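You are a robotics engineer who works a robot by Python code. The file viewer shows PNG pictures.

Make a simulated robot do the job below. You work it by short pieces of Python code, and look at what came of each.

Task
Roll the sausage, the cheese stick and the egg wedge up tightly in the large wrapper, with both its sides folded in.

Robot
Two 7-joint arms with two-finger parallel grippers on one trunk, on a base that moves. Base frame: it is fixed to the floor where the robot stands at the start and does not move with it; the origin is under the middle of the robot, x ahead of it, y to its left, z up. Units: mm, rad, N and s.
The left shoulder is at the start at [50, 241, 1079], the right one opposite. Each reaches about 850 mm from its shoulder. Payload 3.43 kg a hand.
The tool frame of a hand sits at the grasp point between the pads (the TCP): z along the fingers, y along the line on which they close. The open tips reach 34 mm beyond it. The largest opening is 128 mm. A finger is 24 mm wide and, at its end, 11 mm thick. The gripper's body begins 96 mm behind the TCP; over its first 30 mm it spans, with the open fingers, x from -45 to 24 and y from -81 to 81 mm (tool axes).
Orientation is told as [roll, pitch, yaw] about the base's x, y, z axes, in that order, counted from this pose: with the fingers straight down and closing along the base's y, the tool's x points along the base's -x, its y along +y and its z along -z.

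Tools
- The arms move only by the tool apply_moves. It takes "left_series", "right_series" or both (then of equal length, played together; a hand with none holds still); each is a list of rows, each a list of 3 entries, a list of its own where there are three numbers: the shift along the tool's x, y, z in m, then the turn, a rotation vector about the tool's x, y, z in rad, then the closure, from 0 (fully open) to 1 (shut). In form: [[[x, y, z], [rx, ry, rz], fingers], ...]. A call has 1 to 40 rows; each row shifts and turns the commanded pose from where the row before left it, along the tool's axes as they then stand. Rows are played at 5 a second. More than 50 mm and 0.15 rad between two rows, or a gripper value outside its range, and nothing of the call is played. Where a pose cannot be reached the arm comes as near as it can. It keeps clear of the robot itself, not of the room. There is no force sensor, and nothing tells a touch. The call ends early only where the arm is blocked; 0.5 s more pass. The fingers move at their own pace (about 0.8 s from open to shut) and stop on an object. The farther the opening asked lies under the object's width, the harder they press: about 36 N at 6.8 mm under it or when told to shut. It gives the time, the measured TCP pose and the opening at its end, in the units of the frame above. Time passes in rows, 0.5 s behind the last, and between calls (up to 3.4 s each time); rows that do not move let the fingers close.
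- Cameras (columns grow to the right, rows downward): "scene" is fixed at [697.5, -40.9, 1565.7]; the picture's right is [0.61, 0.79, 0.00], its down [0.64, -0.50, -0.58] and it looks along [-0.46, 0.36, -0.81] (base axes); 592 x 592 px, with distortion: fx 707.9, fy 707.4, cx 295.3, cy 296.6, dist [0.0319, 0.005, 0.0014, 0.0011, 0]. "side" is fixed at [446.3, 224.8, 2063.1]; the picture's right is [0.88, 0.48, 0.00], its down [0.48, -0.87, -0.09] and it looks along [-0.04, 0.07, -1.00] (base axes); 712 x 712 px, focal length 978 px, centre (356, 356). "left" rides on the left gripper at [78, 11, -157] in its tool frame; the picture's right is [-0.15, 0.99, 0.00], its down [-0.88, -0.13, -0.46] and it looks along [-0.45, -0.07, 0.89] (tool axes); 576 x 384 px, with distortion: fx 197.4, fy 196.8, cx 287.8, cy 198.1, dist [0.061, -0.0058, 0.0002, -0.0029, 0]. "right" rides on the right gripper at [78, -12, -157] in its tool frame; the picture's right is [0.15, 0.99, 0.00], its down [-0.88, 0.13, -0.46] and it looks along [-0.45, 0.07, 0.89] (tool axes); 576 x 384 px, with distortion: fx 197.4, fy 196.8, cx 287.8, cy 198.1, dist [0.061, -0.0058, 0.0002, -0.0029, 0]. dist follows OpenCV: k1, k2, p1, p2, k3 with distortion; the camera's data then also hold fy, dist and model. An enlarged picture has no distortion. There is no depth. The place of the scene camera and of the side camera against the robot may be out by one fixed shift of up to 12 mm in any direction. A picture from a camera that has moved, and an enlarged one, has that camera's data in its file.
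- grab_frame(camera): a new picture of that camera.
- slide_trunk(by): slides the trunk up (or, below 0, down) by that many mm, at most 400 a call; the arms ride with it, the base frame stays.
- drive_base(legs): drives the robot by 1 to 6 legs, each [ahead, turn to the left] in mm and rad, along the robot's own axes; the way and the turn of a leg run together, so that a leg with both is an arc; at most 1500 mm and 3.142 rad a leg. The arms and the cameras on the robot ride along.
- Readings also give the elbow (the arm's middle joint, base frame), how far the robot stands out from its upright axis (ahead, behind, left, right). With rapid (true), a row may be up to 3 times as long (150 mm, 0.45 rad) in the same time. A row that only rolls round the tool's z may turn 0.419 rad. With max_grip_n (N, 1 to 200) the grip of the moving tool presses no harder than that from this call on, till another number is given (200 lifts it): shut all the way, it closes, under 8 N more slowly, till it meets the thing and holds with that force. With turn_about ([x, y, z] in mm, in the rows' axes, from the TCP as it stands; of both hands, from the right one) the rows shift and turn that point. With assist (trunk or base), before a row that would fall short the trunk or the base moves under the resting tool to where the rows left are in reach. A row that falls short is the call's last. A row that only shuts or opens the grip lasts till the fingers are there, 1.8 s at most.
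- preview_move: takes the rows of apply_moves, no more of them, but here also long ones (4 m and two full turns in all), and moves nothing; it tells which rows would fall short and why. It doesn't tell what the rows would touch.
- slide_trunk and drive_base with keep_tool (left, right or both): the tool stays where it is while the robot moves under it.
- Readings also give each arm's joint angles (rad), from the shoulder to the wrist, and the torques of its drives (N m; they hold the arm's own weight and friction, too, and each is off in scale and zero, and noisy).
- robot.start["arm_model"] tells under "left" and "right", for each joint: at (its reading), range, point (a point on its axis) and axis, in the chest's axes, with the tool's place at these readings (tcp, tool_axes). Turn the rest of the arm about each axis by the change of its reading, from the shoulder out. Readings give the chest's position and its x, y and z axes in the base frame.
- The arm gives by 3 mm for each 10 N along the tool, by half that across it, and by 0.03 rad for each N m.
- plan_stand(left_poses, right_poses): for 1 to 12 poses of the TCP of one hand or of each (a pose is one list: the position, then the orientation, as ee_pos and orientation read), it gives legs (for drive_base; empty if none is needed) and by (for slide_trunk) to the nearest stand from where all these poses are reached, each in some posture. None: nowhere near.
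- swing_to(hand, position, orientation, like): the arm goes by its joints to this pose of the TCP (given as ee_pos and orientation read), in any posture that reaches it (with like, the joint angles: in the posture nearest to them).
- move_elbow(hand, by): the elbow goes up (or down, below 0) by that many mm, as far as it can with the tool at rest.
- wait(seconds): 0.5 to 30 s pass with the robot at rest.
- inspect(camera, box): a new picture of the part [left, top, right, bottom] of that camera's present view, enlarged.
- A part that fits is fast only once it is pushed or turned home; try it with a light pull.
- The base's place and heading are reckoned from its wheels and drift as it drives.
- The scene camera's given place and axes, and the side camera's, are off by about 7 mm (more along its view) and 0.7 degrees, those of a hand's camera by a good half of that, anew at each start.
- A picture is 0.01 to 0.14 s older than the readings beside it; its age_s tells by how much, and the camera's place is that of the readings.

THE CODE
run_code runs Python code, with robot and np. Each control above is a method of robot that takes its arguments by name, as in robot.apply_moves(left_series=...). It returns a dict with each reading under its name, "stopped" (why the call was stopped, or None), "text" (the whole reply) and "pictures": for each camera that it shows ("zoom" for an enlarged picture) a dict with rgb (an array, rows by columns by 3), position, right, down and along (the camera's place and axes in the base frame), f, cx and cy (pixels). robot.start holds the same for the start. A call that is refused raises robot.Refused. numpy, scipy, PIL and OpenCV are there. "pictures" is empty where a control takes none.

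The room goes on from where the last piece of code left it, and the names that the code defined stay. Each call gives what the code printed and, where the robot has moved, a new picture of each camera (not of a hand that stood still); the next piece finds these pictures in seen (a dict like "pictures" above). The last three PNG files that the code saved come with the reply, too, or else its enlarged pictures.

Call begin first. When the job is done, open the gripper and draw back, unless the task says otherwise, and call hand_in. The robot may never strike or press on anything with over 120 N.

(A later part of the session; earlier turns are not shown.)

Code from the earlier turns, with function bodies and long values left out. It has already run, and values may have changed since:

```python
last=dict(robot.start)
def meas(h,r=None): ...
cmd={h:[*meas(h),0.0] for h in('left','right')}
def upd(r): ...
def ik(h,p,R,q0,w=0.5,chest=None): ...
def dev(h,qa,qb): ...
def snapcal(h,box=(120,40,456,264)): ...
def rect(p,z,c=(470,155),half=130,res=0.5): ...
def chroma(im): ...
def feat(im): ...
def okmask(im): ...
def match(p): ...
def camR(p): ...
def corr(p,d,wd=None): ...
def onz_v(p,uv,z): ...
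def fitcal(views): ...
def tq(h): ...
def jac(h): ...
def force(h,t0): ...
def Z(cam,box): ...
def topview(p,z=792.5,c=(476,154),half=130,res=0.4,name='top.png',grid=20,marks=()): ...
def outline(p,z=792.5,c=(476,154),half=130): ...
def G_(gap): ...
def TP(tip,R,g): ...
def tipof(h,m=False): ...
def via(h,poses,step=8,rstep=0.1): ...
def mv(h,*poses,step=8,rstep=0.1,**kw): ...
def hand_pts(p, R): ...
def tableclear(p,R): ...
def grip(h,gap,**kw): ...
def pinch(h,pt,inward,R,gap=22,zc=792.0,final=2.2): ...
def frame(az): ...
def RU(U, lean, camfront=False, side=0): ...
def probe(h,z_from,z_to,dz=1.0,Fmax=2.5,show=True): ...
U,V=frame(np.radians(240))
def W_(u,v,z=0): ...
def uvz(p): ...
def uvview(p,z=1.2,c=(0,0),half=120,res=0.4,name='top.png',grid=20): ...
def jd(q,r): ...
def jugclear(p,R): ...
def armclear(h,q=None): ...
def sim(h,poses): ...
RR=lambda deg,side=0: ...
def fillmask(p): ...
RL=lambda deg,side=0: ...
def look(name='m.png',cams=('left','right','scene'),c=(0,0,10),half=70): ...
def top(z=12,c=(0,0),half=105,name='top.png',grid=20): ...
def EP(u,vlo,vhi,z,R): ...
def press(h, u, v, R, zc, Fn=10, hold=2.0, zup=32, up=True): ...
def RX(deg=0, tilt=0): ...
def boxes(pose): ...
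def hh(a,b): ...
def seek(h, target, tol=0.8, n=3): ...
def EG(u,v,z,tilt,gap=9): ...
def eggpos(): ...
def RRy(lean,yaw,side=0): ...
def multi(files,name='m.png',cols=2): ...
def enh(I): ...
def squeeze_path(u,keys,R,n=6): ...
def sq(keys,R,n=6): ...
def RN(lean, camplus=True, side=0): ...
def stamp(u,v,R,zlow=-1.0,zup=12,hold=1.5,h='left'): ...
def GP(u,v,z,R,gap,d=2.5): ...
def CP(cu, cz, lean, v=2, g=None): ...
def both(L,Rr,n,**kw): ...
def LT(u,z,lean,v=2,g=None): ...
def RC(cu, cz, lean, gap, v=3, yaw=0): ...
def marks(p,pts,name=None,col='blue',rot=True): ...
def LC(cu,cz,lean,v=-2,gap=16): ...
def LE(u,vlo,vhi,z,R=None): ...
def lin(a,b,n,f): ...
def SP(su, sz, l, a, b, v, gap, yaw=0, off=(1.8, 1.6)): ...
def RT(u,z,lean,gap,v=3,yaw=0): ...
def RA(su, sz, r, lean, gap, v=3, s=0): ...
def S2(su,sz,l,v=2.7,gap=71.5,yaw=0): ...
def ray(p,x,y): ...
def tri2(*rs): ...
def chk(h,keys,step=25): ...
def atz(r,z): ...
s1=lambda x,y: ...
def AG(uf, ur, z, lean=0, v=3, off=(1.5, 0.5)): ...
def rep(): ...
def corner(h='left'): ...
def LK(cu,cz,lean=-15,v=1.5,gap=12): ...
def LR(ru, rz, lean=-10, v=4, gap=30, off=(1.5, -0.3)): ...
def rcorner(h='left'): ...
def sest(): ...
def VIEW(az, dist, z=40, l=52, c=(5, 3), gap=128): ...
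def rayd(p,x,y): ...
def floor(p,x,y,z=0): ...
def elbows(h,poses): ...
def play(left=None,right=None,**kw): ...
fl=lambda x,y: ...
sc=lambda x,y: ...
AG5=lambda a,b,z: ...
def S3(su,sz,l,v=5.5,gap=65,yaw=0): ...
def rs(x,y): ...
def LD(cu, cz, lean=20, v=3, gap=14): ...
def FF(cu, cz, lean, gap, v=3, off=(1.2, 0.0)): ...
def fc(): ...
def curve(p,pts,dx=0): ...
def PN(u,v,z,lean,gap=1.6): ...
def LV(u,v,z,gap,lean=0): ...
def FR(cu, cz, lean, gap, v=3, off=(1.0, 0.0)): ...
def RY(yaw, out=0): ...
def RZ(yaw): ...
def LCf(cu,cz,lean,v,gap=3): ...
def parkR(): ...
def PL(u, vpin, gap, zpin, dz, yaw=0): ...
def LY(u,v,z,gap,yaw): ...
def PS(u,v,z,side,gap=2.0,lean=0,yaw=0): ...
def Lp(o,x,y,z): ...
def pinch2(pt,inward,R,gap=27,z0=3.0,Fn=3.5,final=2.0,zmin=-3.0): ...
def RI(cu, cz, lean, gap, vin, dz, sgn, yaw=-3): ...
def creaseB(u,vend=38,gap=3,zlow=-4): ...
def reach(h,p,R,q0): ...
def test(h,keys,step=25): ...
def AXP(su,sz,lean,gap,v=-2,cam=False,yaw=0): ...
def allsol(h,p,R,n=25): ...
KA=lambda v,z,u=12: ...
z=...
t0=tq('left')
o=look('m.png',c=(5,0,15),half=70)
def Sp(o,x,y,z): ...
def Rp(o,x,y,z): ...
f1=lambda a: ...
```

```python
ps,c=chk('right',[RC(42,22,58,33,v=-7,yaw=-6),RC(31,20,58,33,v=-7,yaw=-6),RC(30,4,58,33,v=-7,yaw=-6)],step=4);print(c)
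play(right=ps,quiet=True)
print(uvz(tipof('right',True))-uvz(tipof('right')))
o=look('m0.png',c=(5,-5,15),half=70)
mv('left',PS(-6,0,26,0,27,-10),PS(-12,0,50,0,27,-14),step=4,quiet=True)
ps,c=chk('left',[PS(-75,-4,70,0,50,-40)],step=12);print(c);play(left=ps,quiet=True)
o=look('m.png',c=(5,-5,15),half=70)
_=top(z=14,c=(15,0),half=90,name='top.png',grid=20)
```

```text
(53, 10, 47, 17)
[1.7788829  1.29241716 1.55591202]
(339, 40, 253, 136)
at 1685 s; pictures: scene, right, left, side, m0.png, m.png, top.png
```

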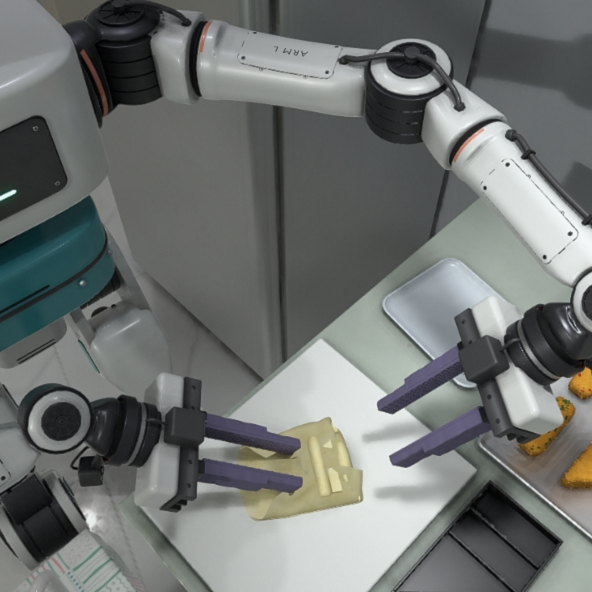

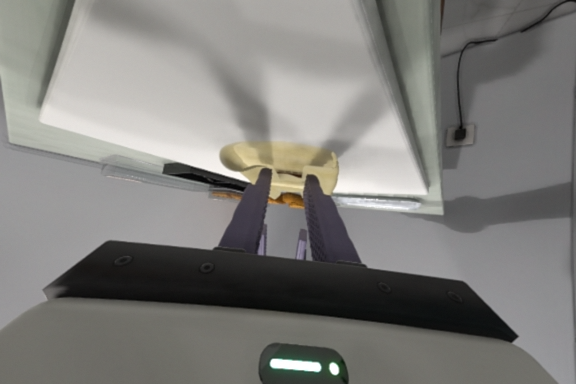

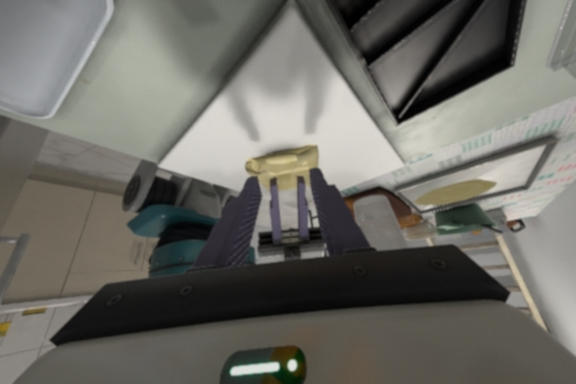

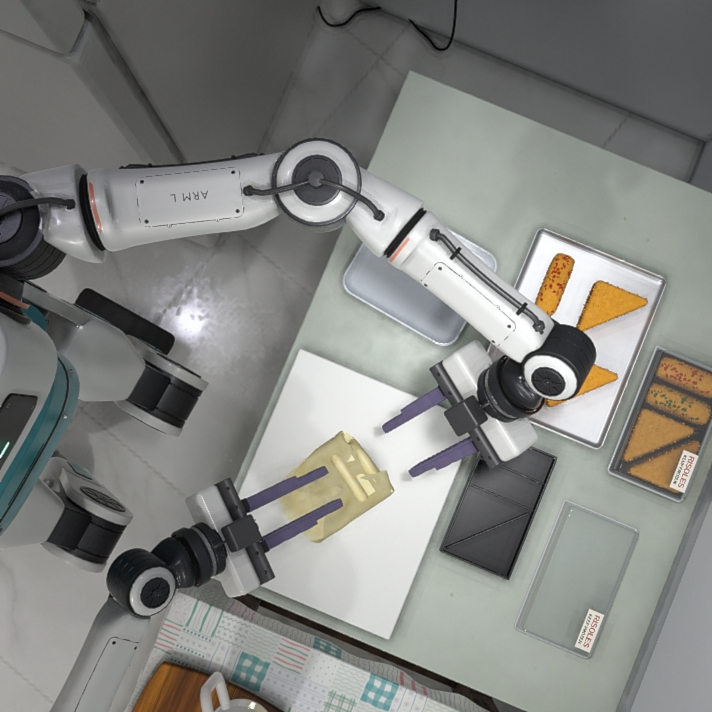

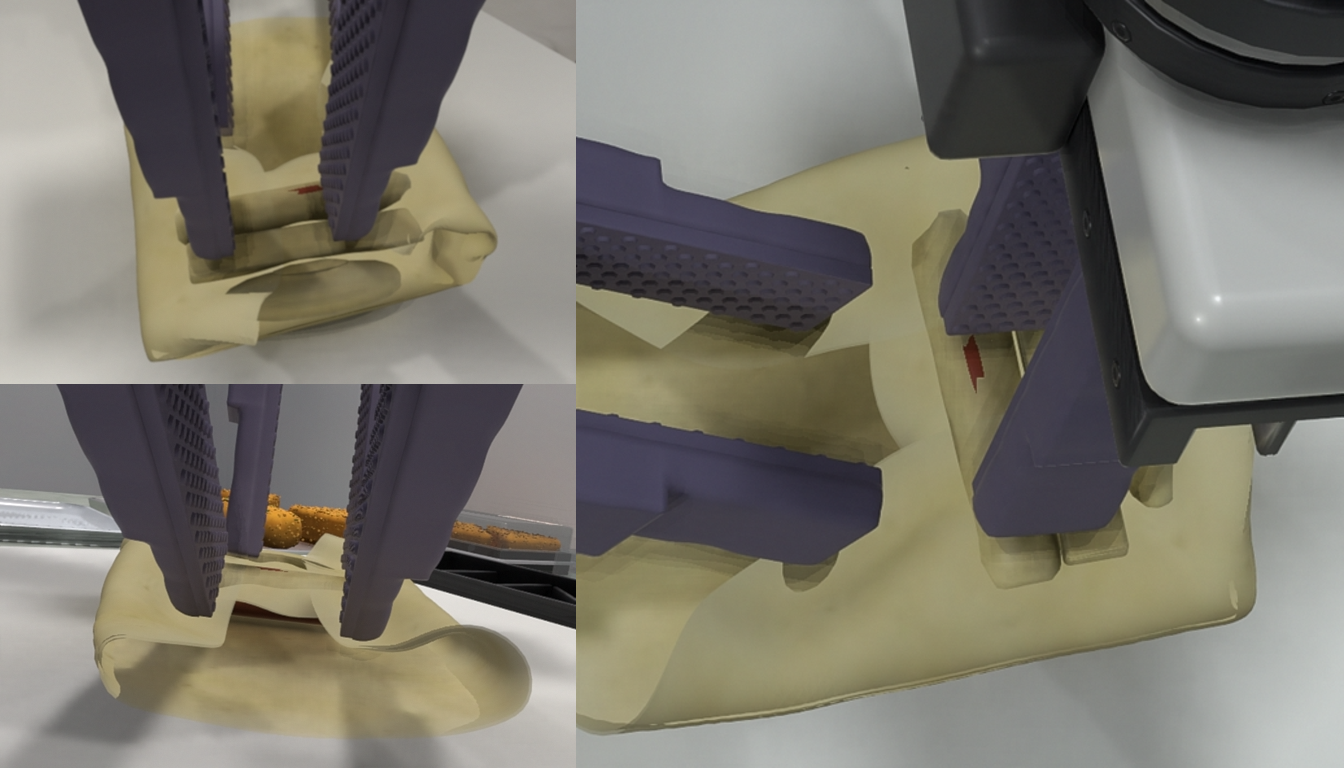

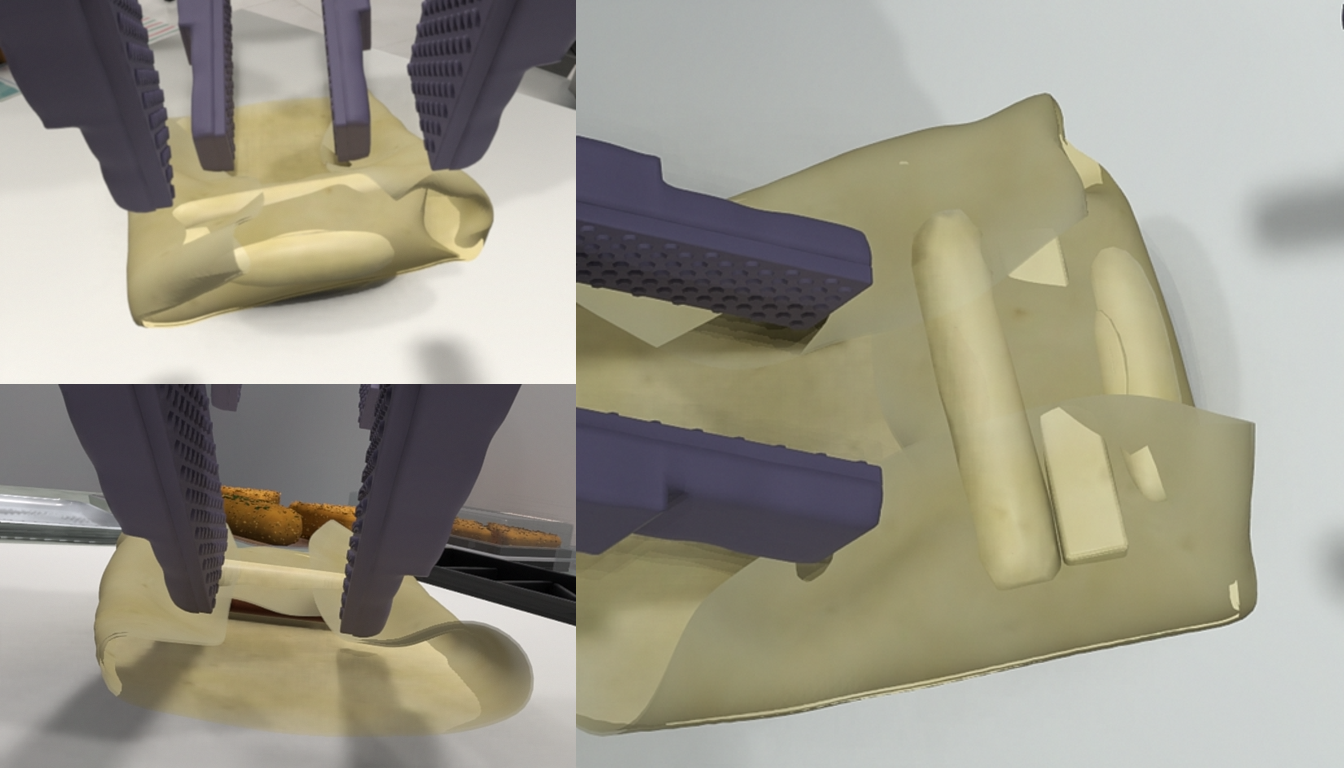

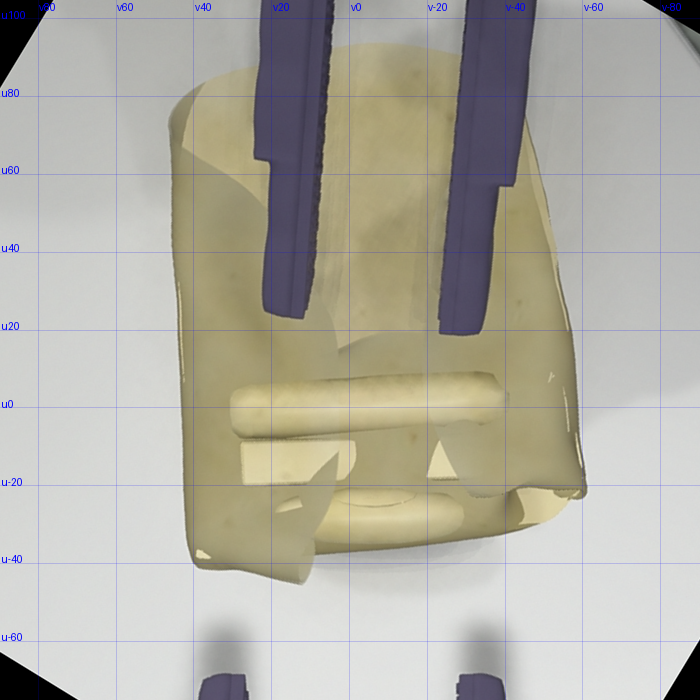

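```python
t0=tq('right')
for z in(3.5,2.2,1.0):
    mv('right',RI(30,z,58,33,9.5,6,-1,yaw=-6),step=2,quiet=True);print(z,(uvz(tipof('right',True))-uvz(tipof('right'))).round(1),force('right',t0).round(1))
LA=lambda u,va,z,gap=118,lean=-15: PS(u,va+gap/2,z,0,gap,lean)
ps,c=chk('left',[LA(-30,-66,55),LA(2,-66,40),LA(2,-66,5)],step=8);print(c)
play(left=ps,quiet=True)
mv('left',LA(2,-58,5),LA(2,-50,10),LA(2,-45,15),step=2,quiet=True)
o=look('m.png',c=(5,-15,15),half=70)
```

```text
3.5 [2.6 0.9 2.2] [-0.5 -0.9  0.9]
2.2 [ 1.3 -0.2  3.7] [-0.2 -0.1  0.1]
1.0 [2.6 0.6 2.6] [-2.  -3.1  0.9]
(295, 23, 219, 119)
at 1694 s; pictures: scene, right, left, side, m.png
```

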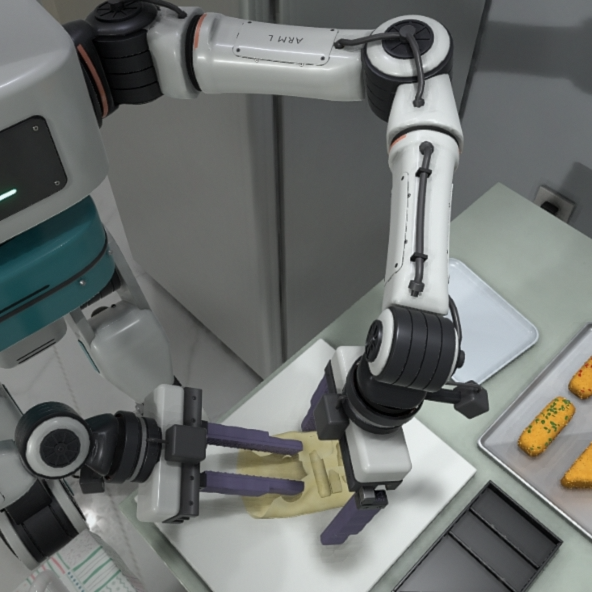

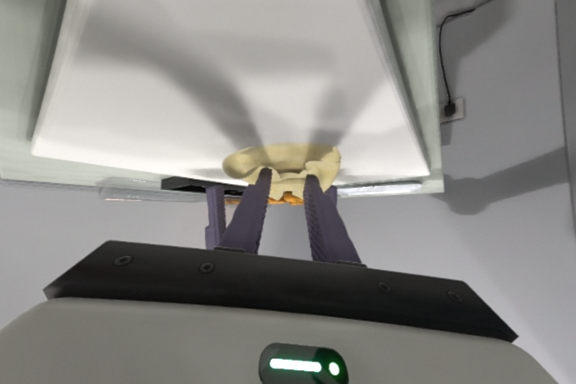

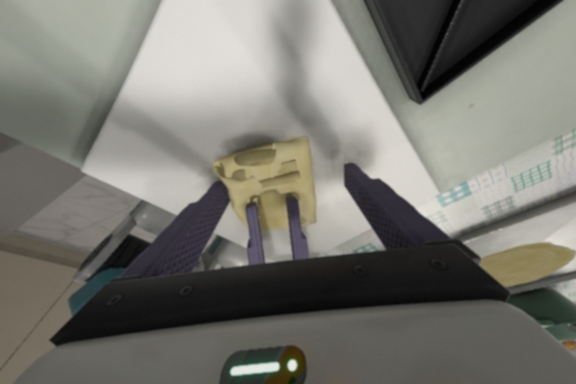

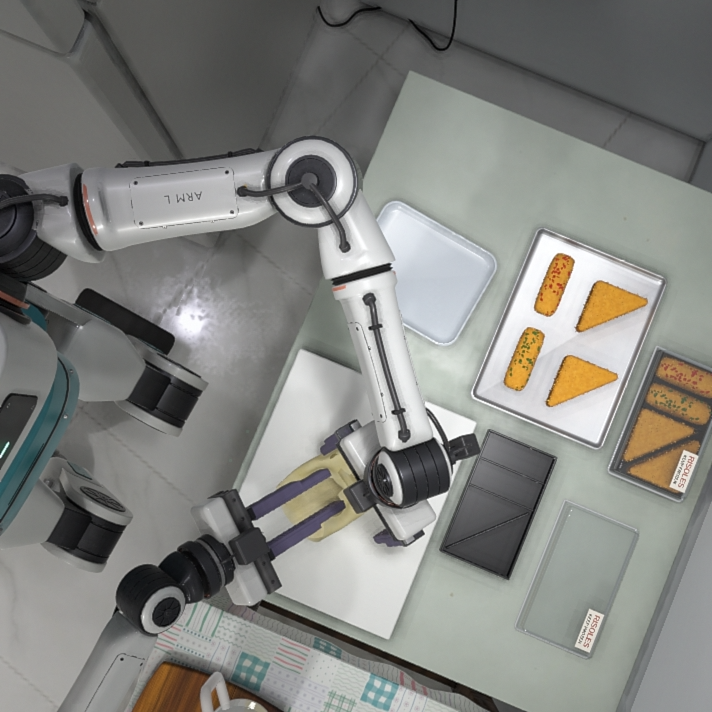

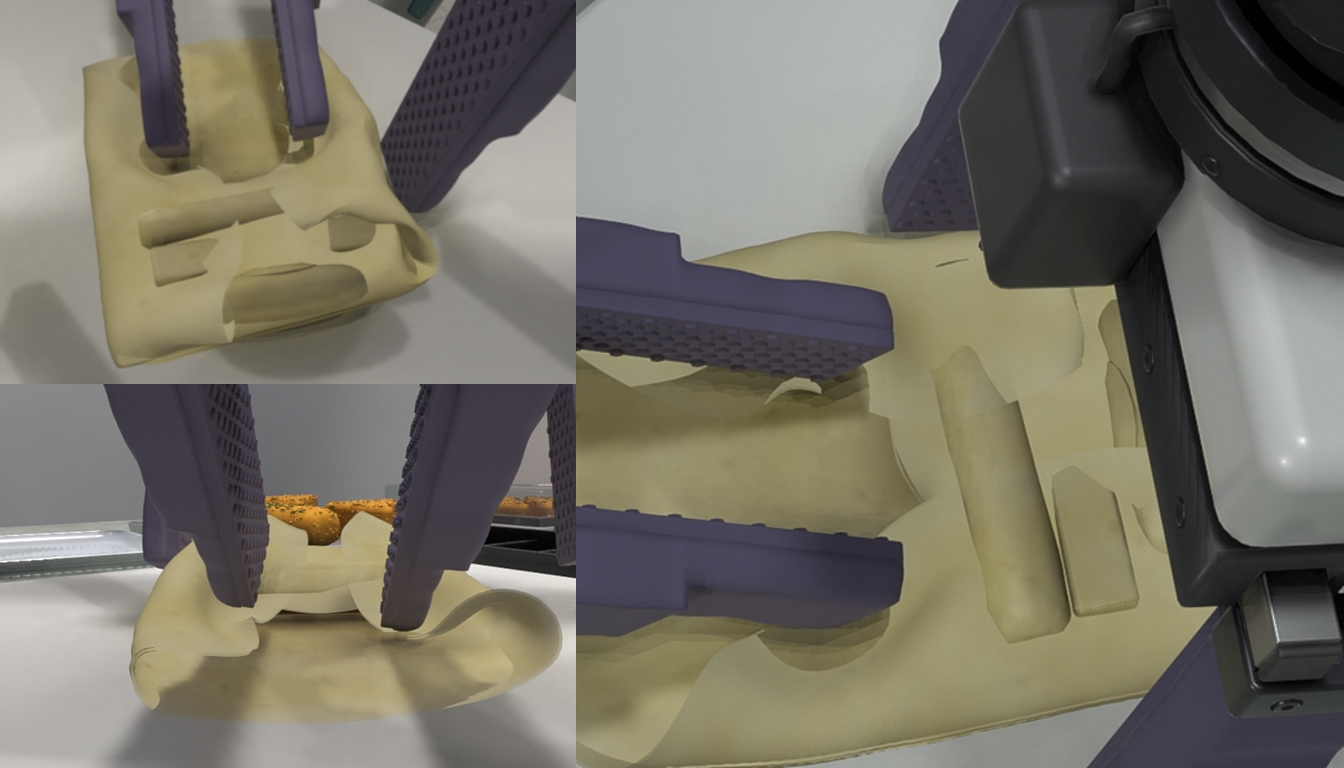

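```python
mv('right',RC(30,2.0,58,33,v=-7,yaw=-6),step=2,quiet=True)
mv('left',LA(2,-60,17),LA(-10,-62,45),step=4,quiet=True)
ps,c=chk('left',[PS(-80,-5,60,0,112,-45)],step=12);print(c);play(left=ps,quiet=True)
_=top(z=14,c=(5,-5),half=70,name='top.png',grid=10)
def EC(su,sz,l,gap,a=0.0,b=-2.0,v=-5,yaw=0): return SP(su,sz,l,a,b,v,gap,yaw,off=(1.0,-0.8))
q=np.array(last['left_joint angles'])
for l in(-56,-40,-20,0,20,40,50,56,60,64,68):
    th=np.radians(l+56);p,R,g=EC(1+9*th,9.5+max(0,l-10)*0.2,l,76)
    q,e,el=ik('left',p,R,q);print(l,round(e,1),q.round(2),el.round(0),round(armclear('left',q)),round(jugclear(p,R)),round(tableclear(p,R)))
```

```text
(339, 46, 253, 109)
-56 0.0 [ 1.38  0.68 -1.68  0.92  2.52 -1.64 -1.95] [ 298.  420. 1029.] 424 263 18
-40 0.0 [ 1.52  0.76 -1.73  1.24  2.31 -1.45 -1.73] [ 287.  441. 1064.] 379 259 73
-20 0.0 [ 1.68  0.76 -1.82  1.53  2.01 -1.33 -1.4 ] [ 287.  440. 1101.] 310 229 117
0 0.0 [ 1.8   0.64 -1.91  1.74  1.73 -1.35 -1.05] [ 304.  412. 1133.] 232 173 134
20 0.0 [ 1.87  0.43 -2.    1.83  1.52 -1.47 -0.73] [ 329.  353. 1157.] 152 127 113
40 0.0 [ 1.87  0.16 -2.1   1.82  1.42 -1.66 -0.48] [ 348.  272. 1161.] 82 75 69
50 0.0 [ 1.84  0.02 -2.16  1.77  1.39 -1.76 -0.4 ] [ 351.  230. 1152.] 58 51 42
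56 0.0 [ 1.82 -0.07 -2.2   1.73  1.38 -1.82 -0.35] [ 351.  205. 1144.] 51 44 25
60 0.0 [ 1.8  -0.12 -2.23  1.7   1.38 -1.86 -0.33] [ 350.  189. 1137.] 49 42 14
64 0.0 [ 1.78 -0.17 -2.26  1.67  1.37 -1.9  -0.31] [ 349.  174. 1129.] 49 42 2
68 0.0 [ 1.75 -0.22 -2.3   1.63  1.37 -1.94 -0.3 ] [ 346.  160. 1120.] 50 43 -9
at 1701 s; pictures: scene, right, left, side, top.png
```

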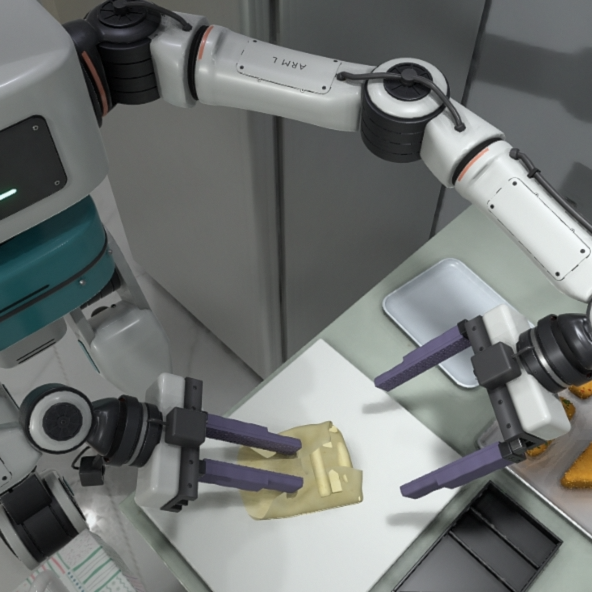

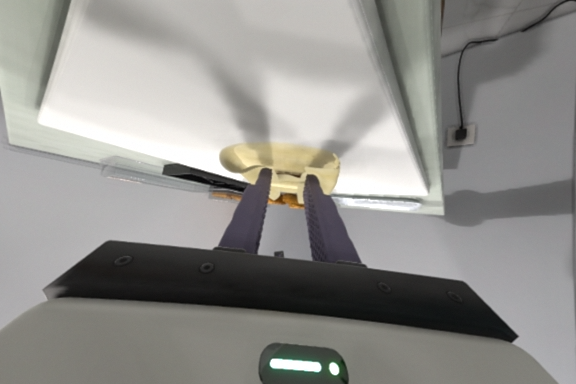

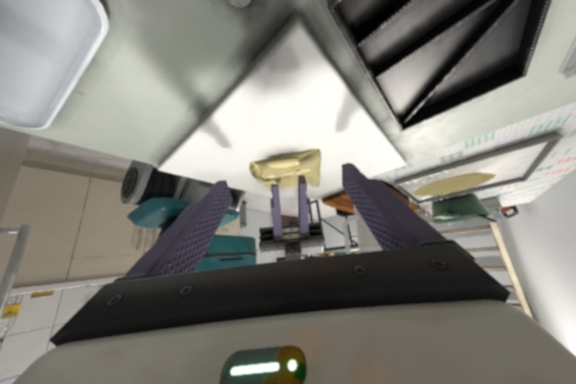

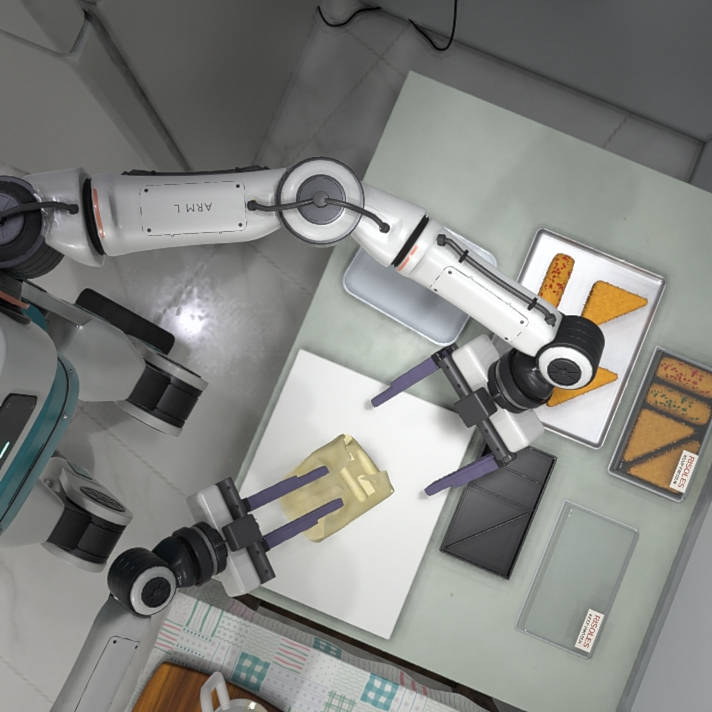

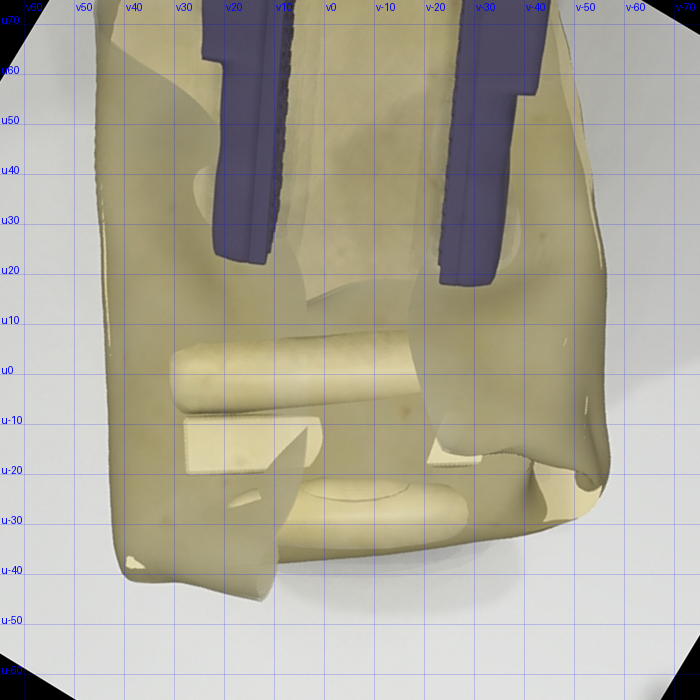

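```python
def EC(su,sz,l,gap,a=0.5,b=3.7,v=-5,yaw=3): return SP(su,sz,l,a,b,v,gap,yaw,off=(0.5,-1.0))
ps,c=chk('left',[EC(-35,50,-50,119),EC(-12,22,-54,119),EC(1.5,11,-54,119)],step=8);print(c)
play(left=ps,quiet=True,max_grip_n=6)
def Sm(a=0.5,b=3.7):
    p,R=meas('left');t=uvz(p+34*R[:,2]);l=np.arcsin(-(R[:,2]@(RZ(3)@U)))
    ax=np.array([-np.sin(l),-np.cos(l)]);la=np.array([np.cos(l),-np.sin(l)])
    s=np.array([t[0],t[2]])-a*ax-b*la
    print('lean',round(np.degrees(l),1),'S',s.round(1),'v',round(t[1],1),'gap',last['left_finger_gap'],'low corner',(np.array([t[0],t[2]])+12*la*np.sign(l)).round(1))
Sm()
o=look('m.png',c=(0,-5,15),half=75)
```

```text
(420, 30, 260, 30)
lean -53.6 S [ 2.5 12.7] v -4.6 gap 118.7 low corner [-2.   5.8]
at 1704 s; pictures: scene, left, side, m.png
```

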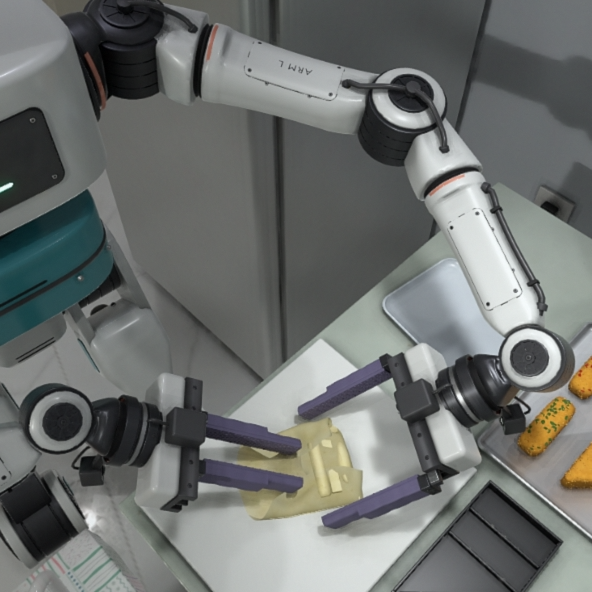

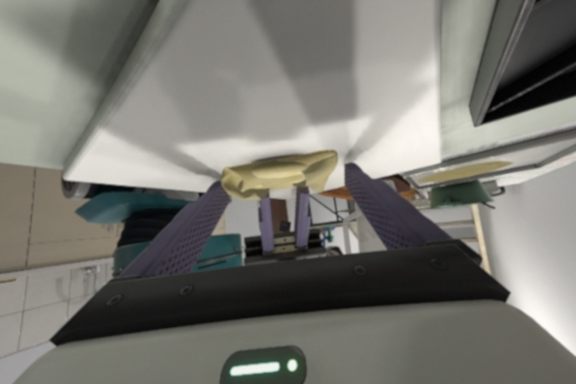

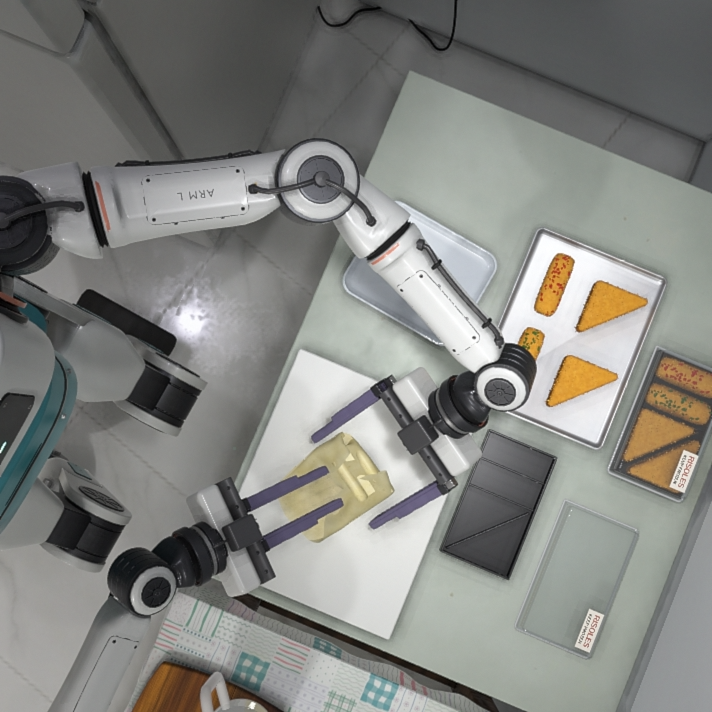

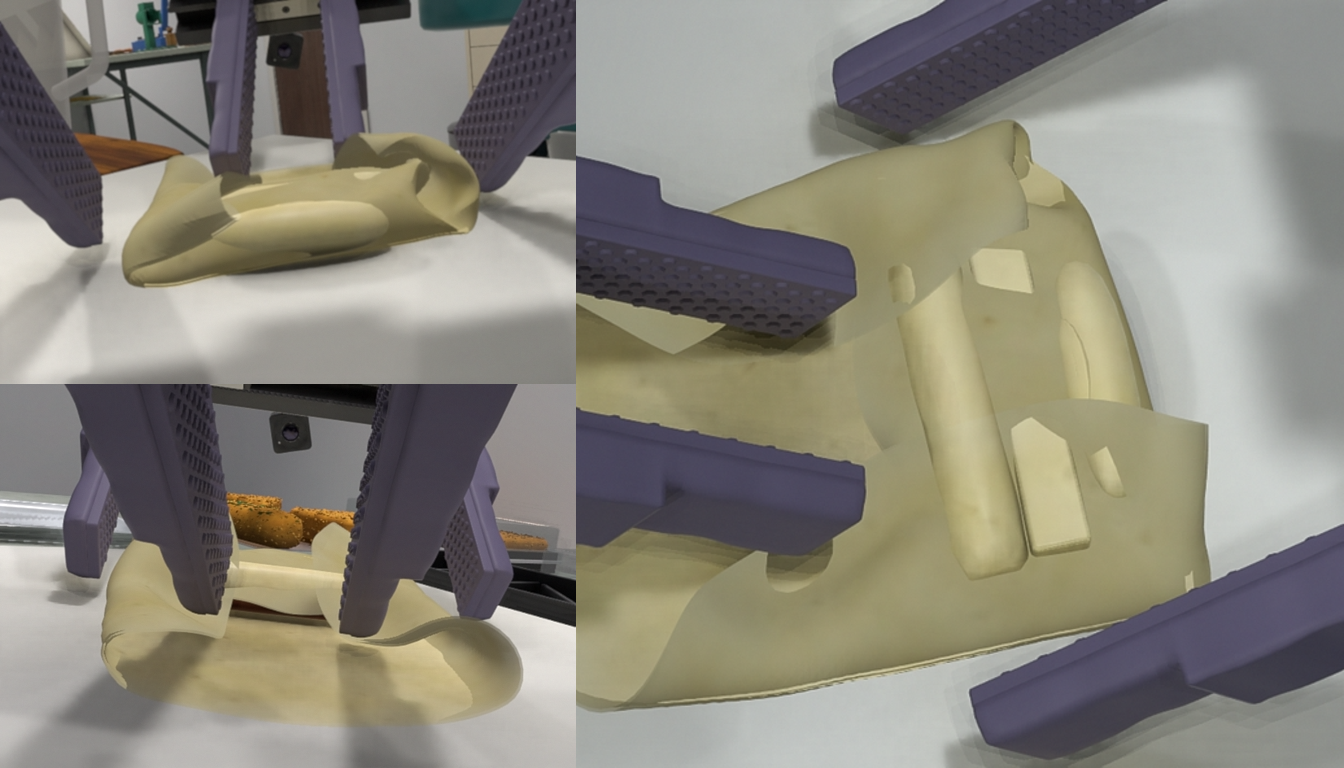

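```python
mv('left',EC(0.8,7.9,-54,119),step=1.5,quiet=True);Sm()
play(left=[EC(0.8,7.9,-54,g) for g in(114,109,104,100,96,92,92,92)],quiet=True);Sm()
o=look('m0.png',c=(0,-5,15),half=70)
play(left=[EC(0.8,7.9,-54,g) for g in(88,84,80,76,72,68,68,68,68,68)],quiet=True);upd(robot.wait(seconds=1));Sm()
o=look('m.png',c=(0,-5,15),half=70)
```

```text
lean -53.6 S [1.8 9.7] v -4.5 gap 118.7 low corner [-2.8  2.8]
lean -53.6 S [1.8 9.7] v -4.5 gap 92.0 low corner [-2.7  2.8]
lean -53.6 S [ 2.1 10.2] v -4.8 gap 75.5 low corner [-2.5  3.3]
at 1714 s; pictures: scene, left, side, m0.png, m.png
```

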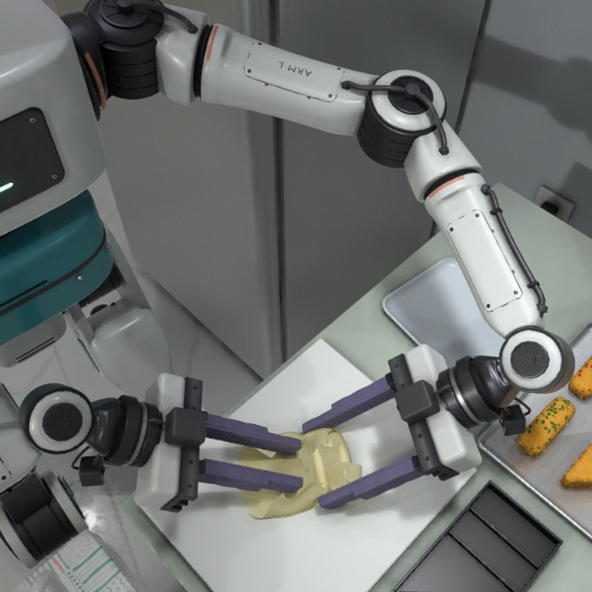

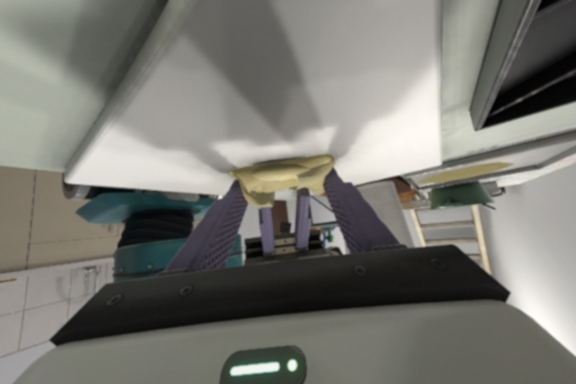

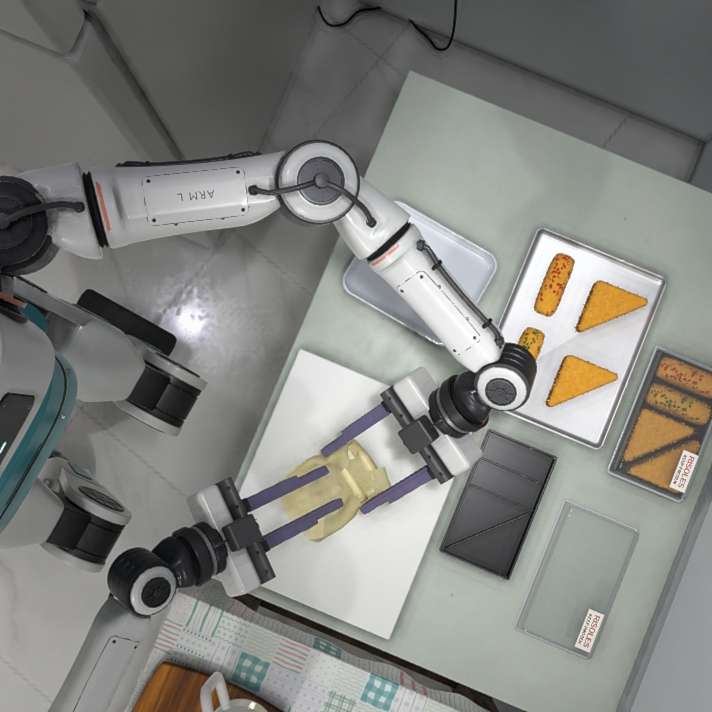

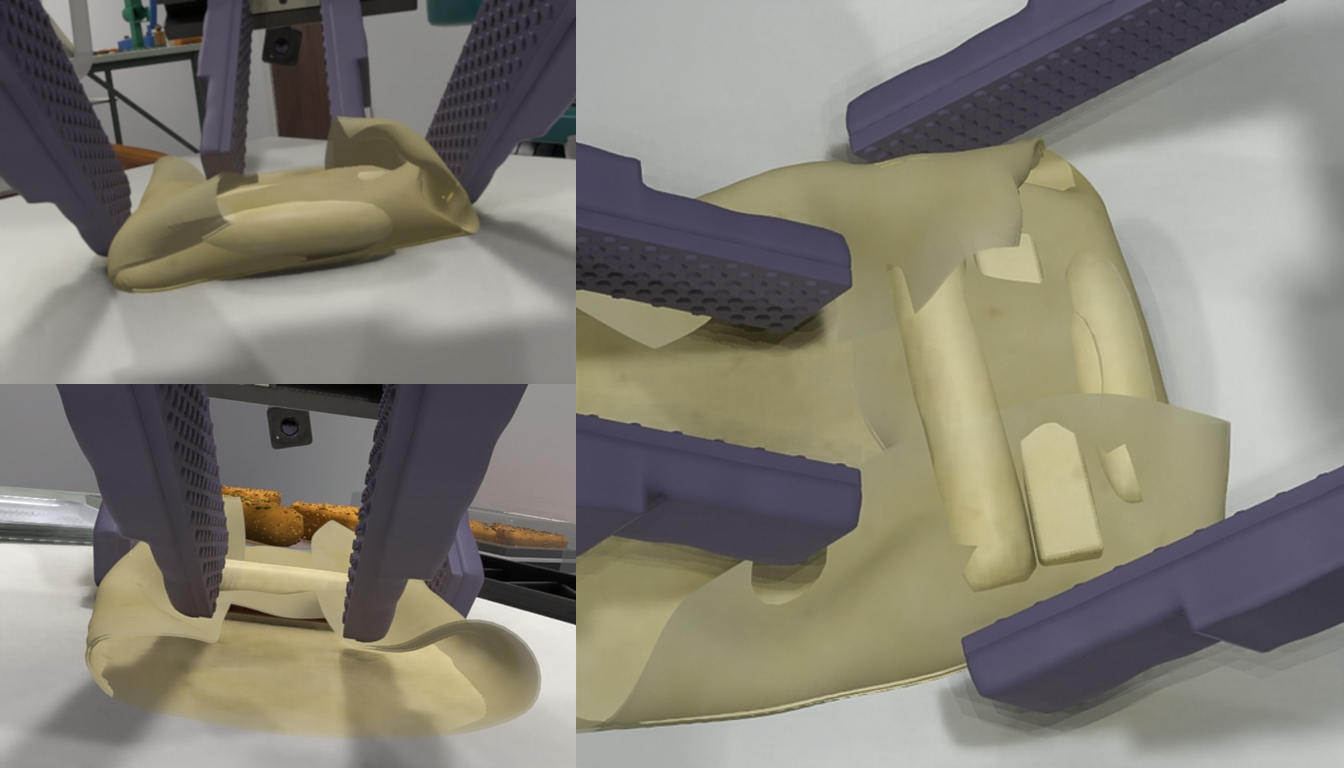

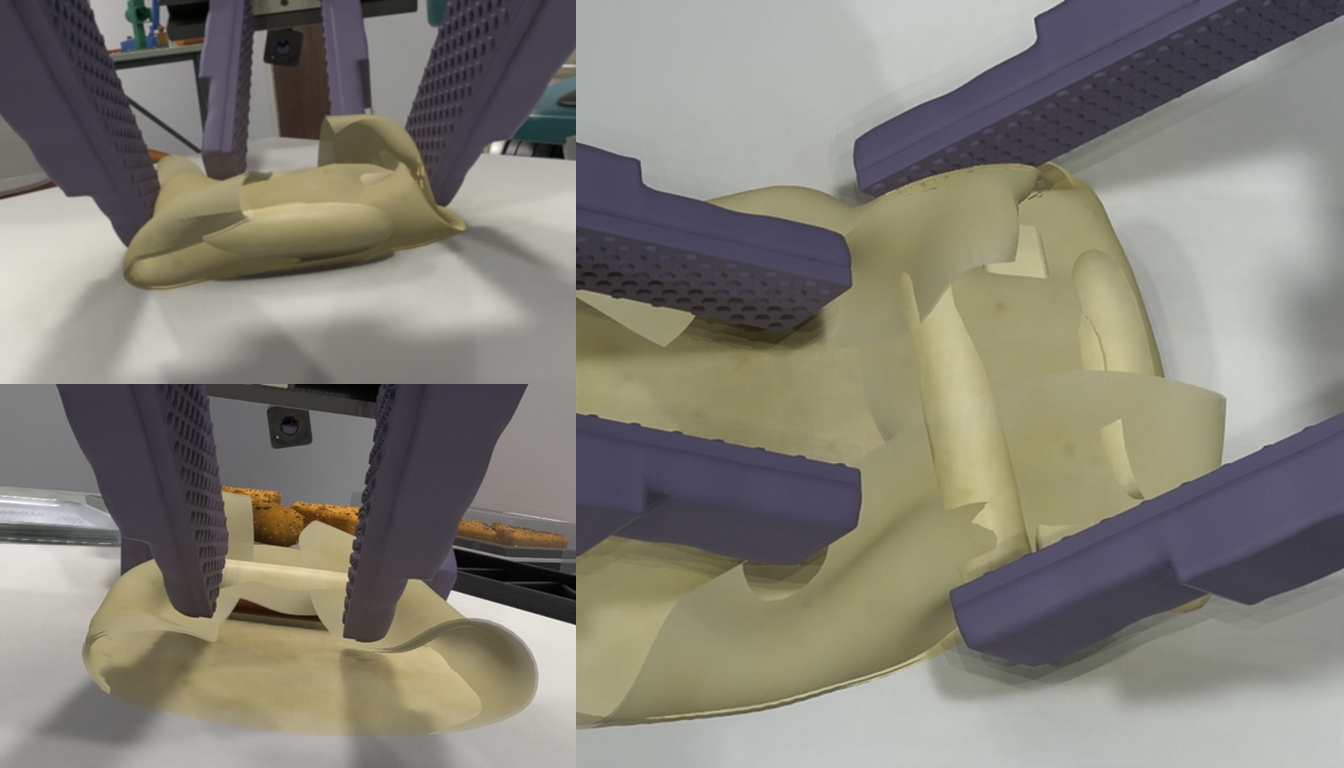

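```python
mv('right',RC(31,4.5,58,33,v=-7,yaw=-6),step=2,quiet=True)
def ROLL(l,gap=68,su0=0.8,sz0=7.9,l0=-54,r=8.5,dz=0,du=0):
    th=np.radians(l-l0);z=np.interp(l,[-54,-30,0,30,45,61,66],[0,1,2,5.5,8.5,11.5,13])
    return EC(su0+r*th+du,sz0+z+dz,l,gap,v=-5+0.052*r*th)
ks=[ROLL(l) for l in np.arange(-51,-20,3)]
print(min(hh(k,tuple(cmd['right'])) for k in ks))
play(left=ks,quiet=True);Sm()
o=look('m.png',c=(5,-5,18),half=70)
```

```text
3.6349147576773646
Traceback (most recent call last):
  File "code342", line 8, in <module>
    play(left=ks,quiet=True);Sm()
    ~~~~^^^^^^^^^^^^^^^^^^^^
  File "code219", line 7, in play
    return _play4(left=left,right=right,**kw)
  File "code79", line 22, in play
    if d<minhh: raise RuntimeError(f'hands too near {d:.0f}')
                ^^^^^^^^^^^^^^^^^^^^^^^^^^^^^^^^^^^^^^^^^^^^^
RuntimeError: hands too near 4
at 1715 s; pictures: scene, side
```

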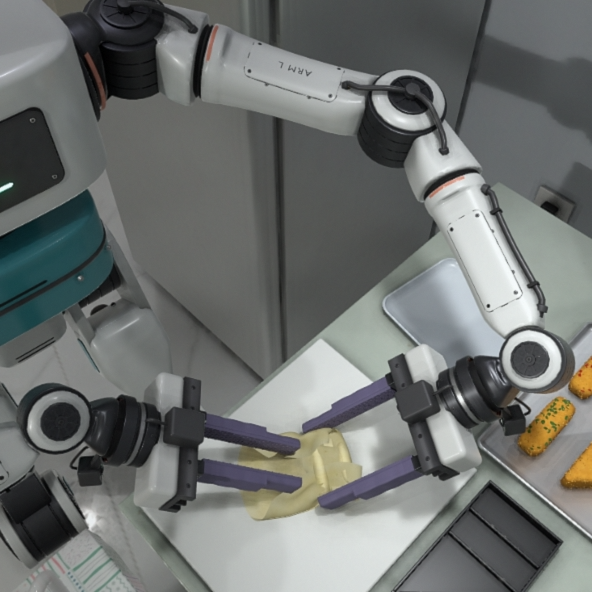

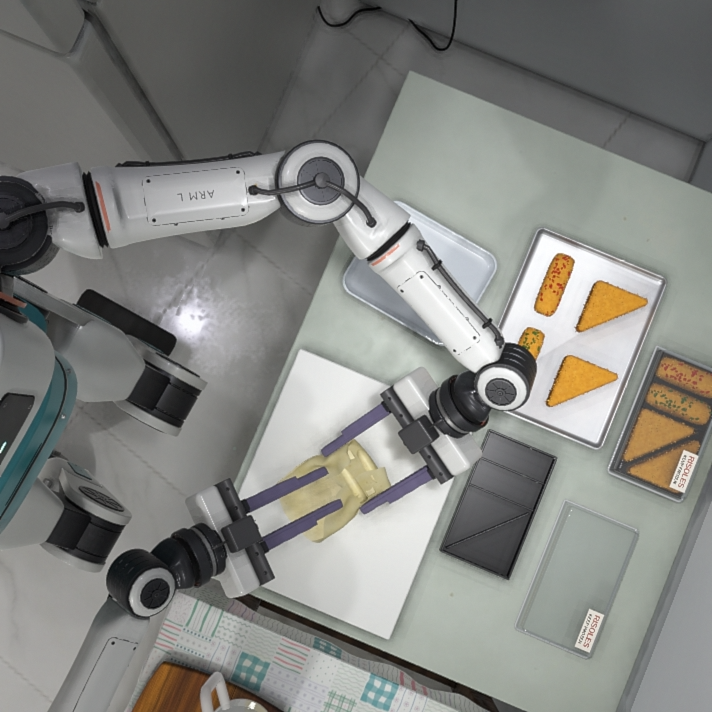

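```python
ls=np.arange(-51,-20,3)
ks=[ROLL(l) for l in ls];rs=[RC(31+9*(i+1)/len(ls),5,58,33,v=-7+1.5*(i+1)/len(ls),yaw=-6) for i in range(len(ls))]
print(min(hh(k,r) for k,r in zip(ks,rs)))
play(left=ks,right=rs,quiet=True);Sm()
o=look('m.png',c=(5,-5,18),half=70)
```

```text
7.26941748600119
lean -20.7 S [ 7.3 11. ] v -3.1 gap 75.4 low corner [-0.3  7.6]
at 1718 s; pictures: scene, right, left, side, m.png
```

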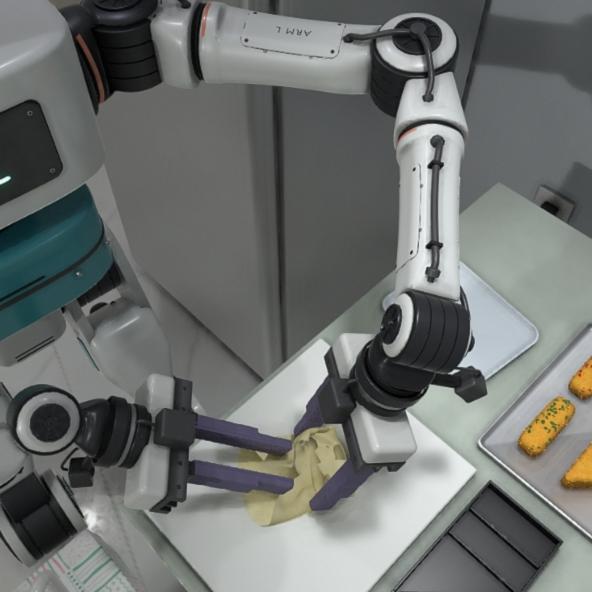

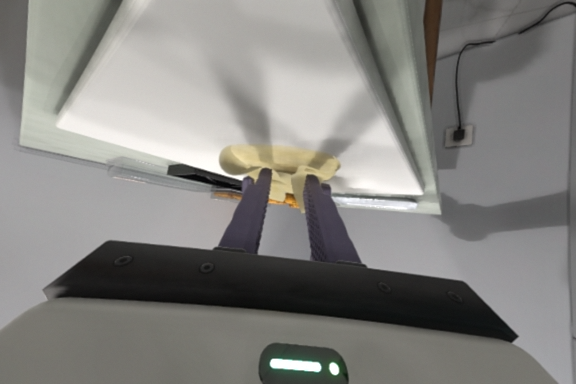

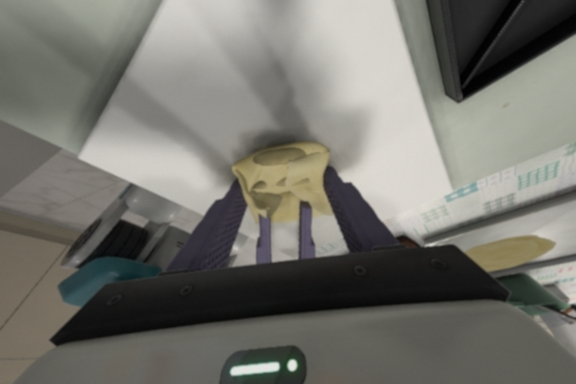

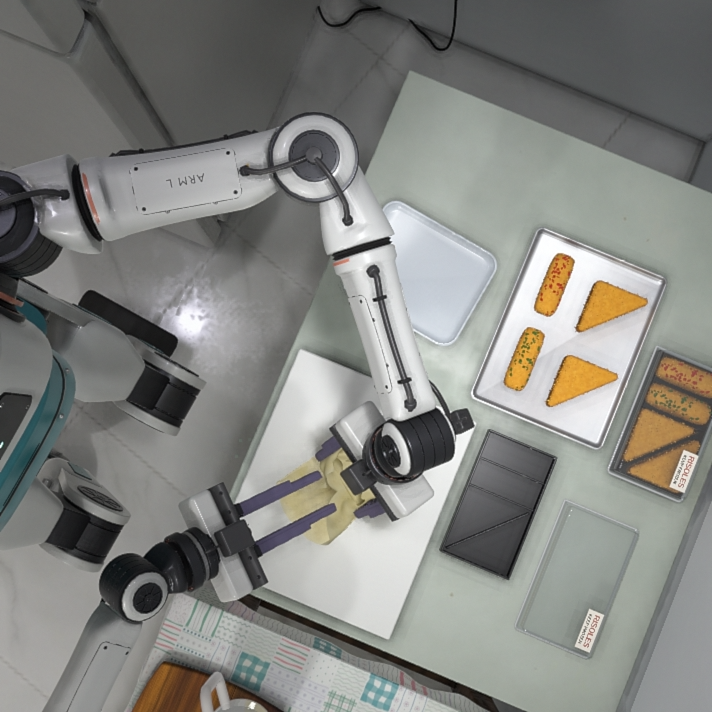

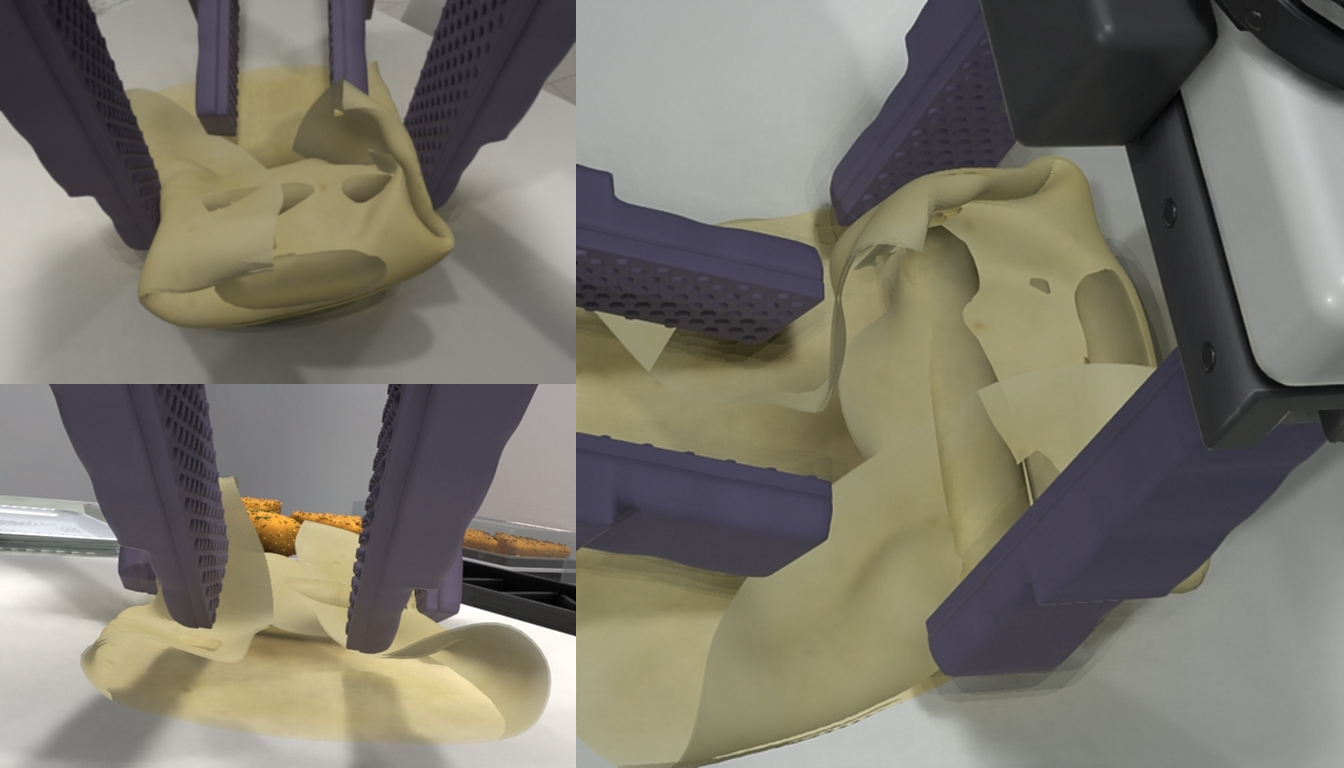

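```python
def rL(o,x,y,cam='left'):
    L=o[cam];fl=np.array(L['down'])[2]>0.25
    if cam=='right': y-=384
    return ray(L,575-x,383-y) if fl else ray(L,x,y)
def rS(o,x,y):
    S=o['scene'];k=S['rgb'].shape[1]/768;return ray(S,(x-576)*k,y*k)
print('egg A tip',tri2(rL(o,385,265),rS(o,1100,270)))
print('A corner',tri2(rL(o,452,243),rS(o,1058,158)))
print('B rim corner',tri2(rL(o,281,185),rS(o,980,390)))
print('A rim corner',tri2(rL(o,342,110),rS(o,922,248)))
print('B corner',tri2(rL(o,140,298),rS(o,1203,585)))
print('B rear rim',tri2(rL(o,272,268),rS(o,1160,366)))
```

```text
egg A tip (array([-23.9, -27.7,  14.3]), [1.7, 1.7])
A corner (array([-20. , -48.2,  17.1]), [0.1, 0.1])
B rim corner (array([ 2.7, -2.9, 22.7]), [0.4, 0.4])
A rim corner (array([ 10.4, -22.4,  43. ]), [0.1, 0.1])
B corner (array([-30.4,  37. ,  19.5]), [0.9, 0.9])
B rear rim (array([-30.2,   0.7,  28. ]), [0.9, 0.9])
at 1718 s; pictures: none, as the robot has not moved
```

```python
ls=np.arange(-24,-55,-3)
ks=[ROLL(l) for l in ls];rs=[RC(40-8*(i+1)/len(ls),5.5,58,33,v=-5.5-1.0*(i+1)/len(ls),yaw=-6) for i in range(len(ls))]
play(left=ks,right=rs,quiet=True);Sm()
mv('right',RC(32,2.5,58,33,v=-6.5,yaw=-6),step=2,quiet=True)
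play(left=[EC(0.8,8.3,-54,g) for g in(78,82,86,90,94,98,98)],quiet=True);Sm()
o=look('m.png',c=(0,-5,15),half=70)
_=top(z=14,c=(5,-5),half=70,name='top.png',grid=10)
```

```text
lean -53.8 S [1.3 9.7] v -6.0 gap 75.5 low corner [-3.2  2.7]
lean -54.0 S [1.2 9.1] v -5.5 gap 97.9 low corner [-3.3  2.1]
at 1724 s; pictures: scene, right, left, side, m.png, top.png
```

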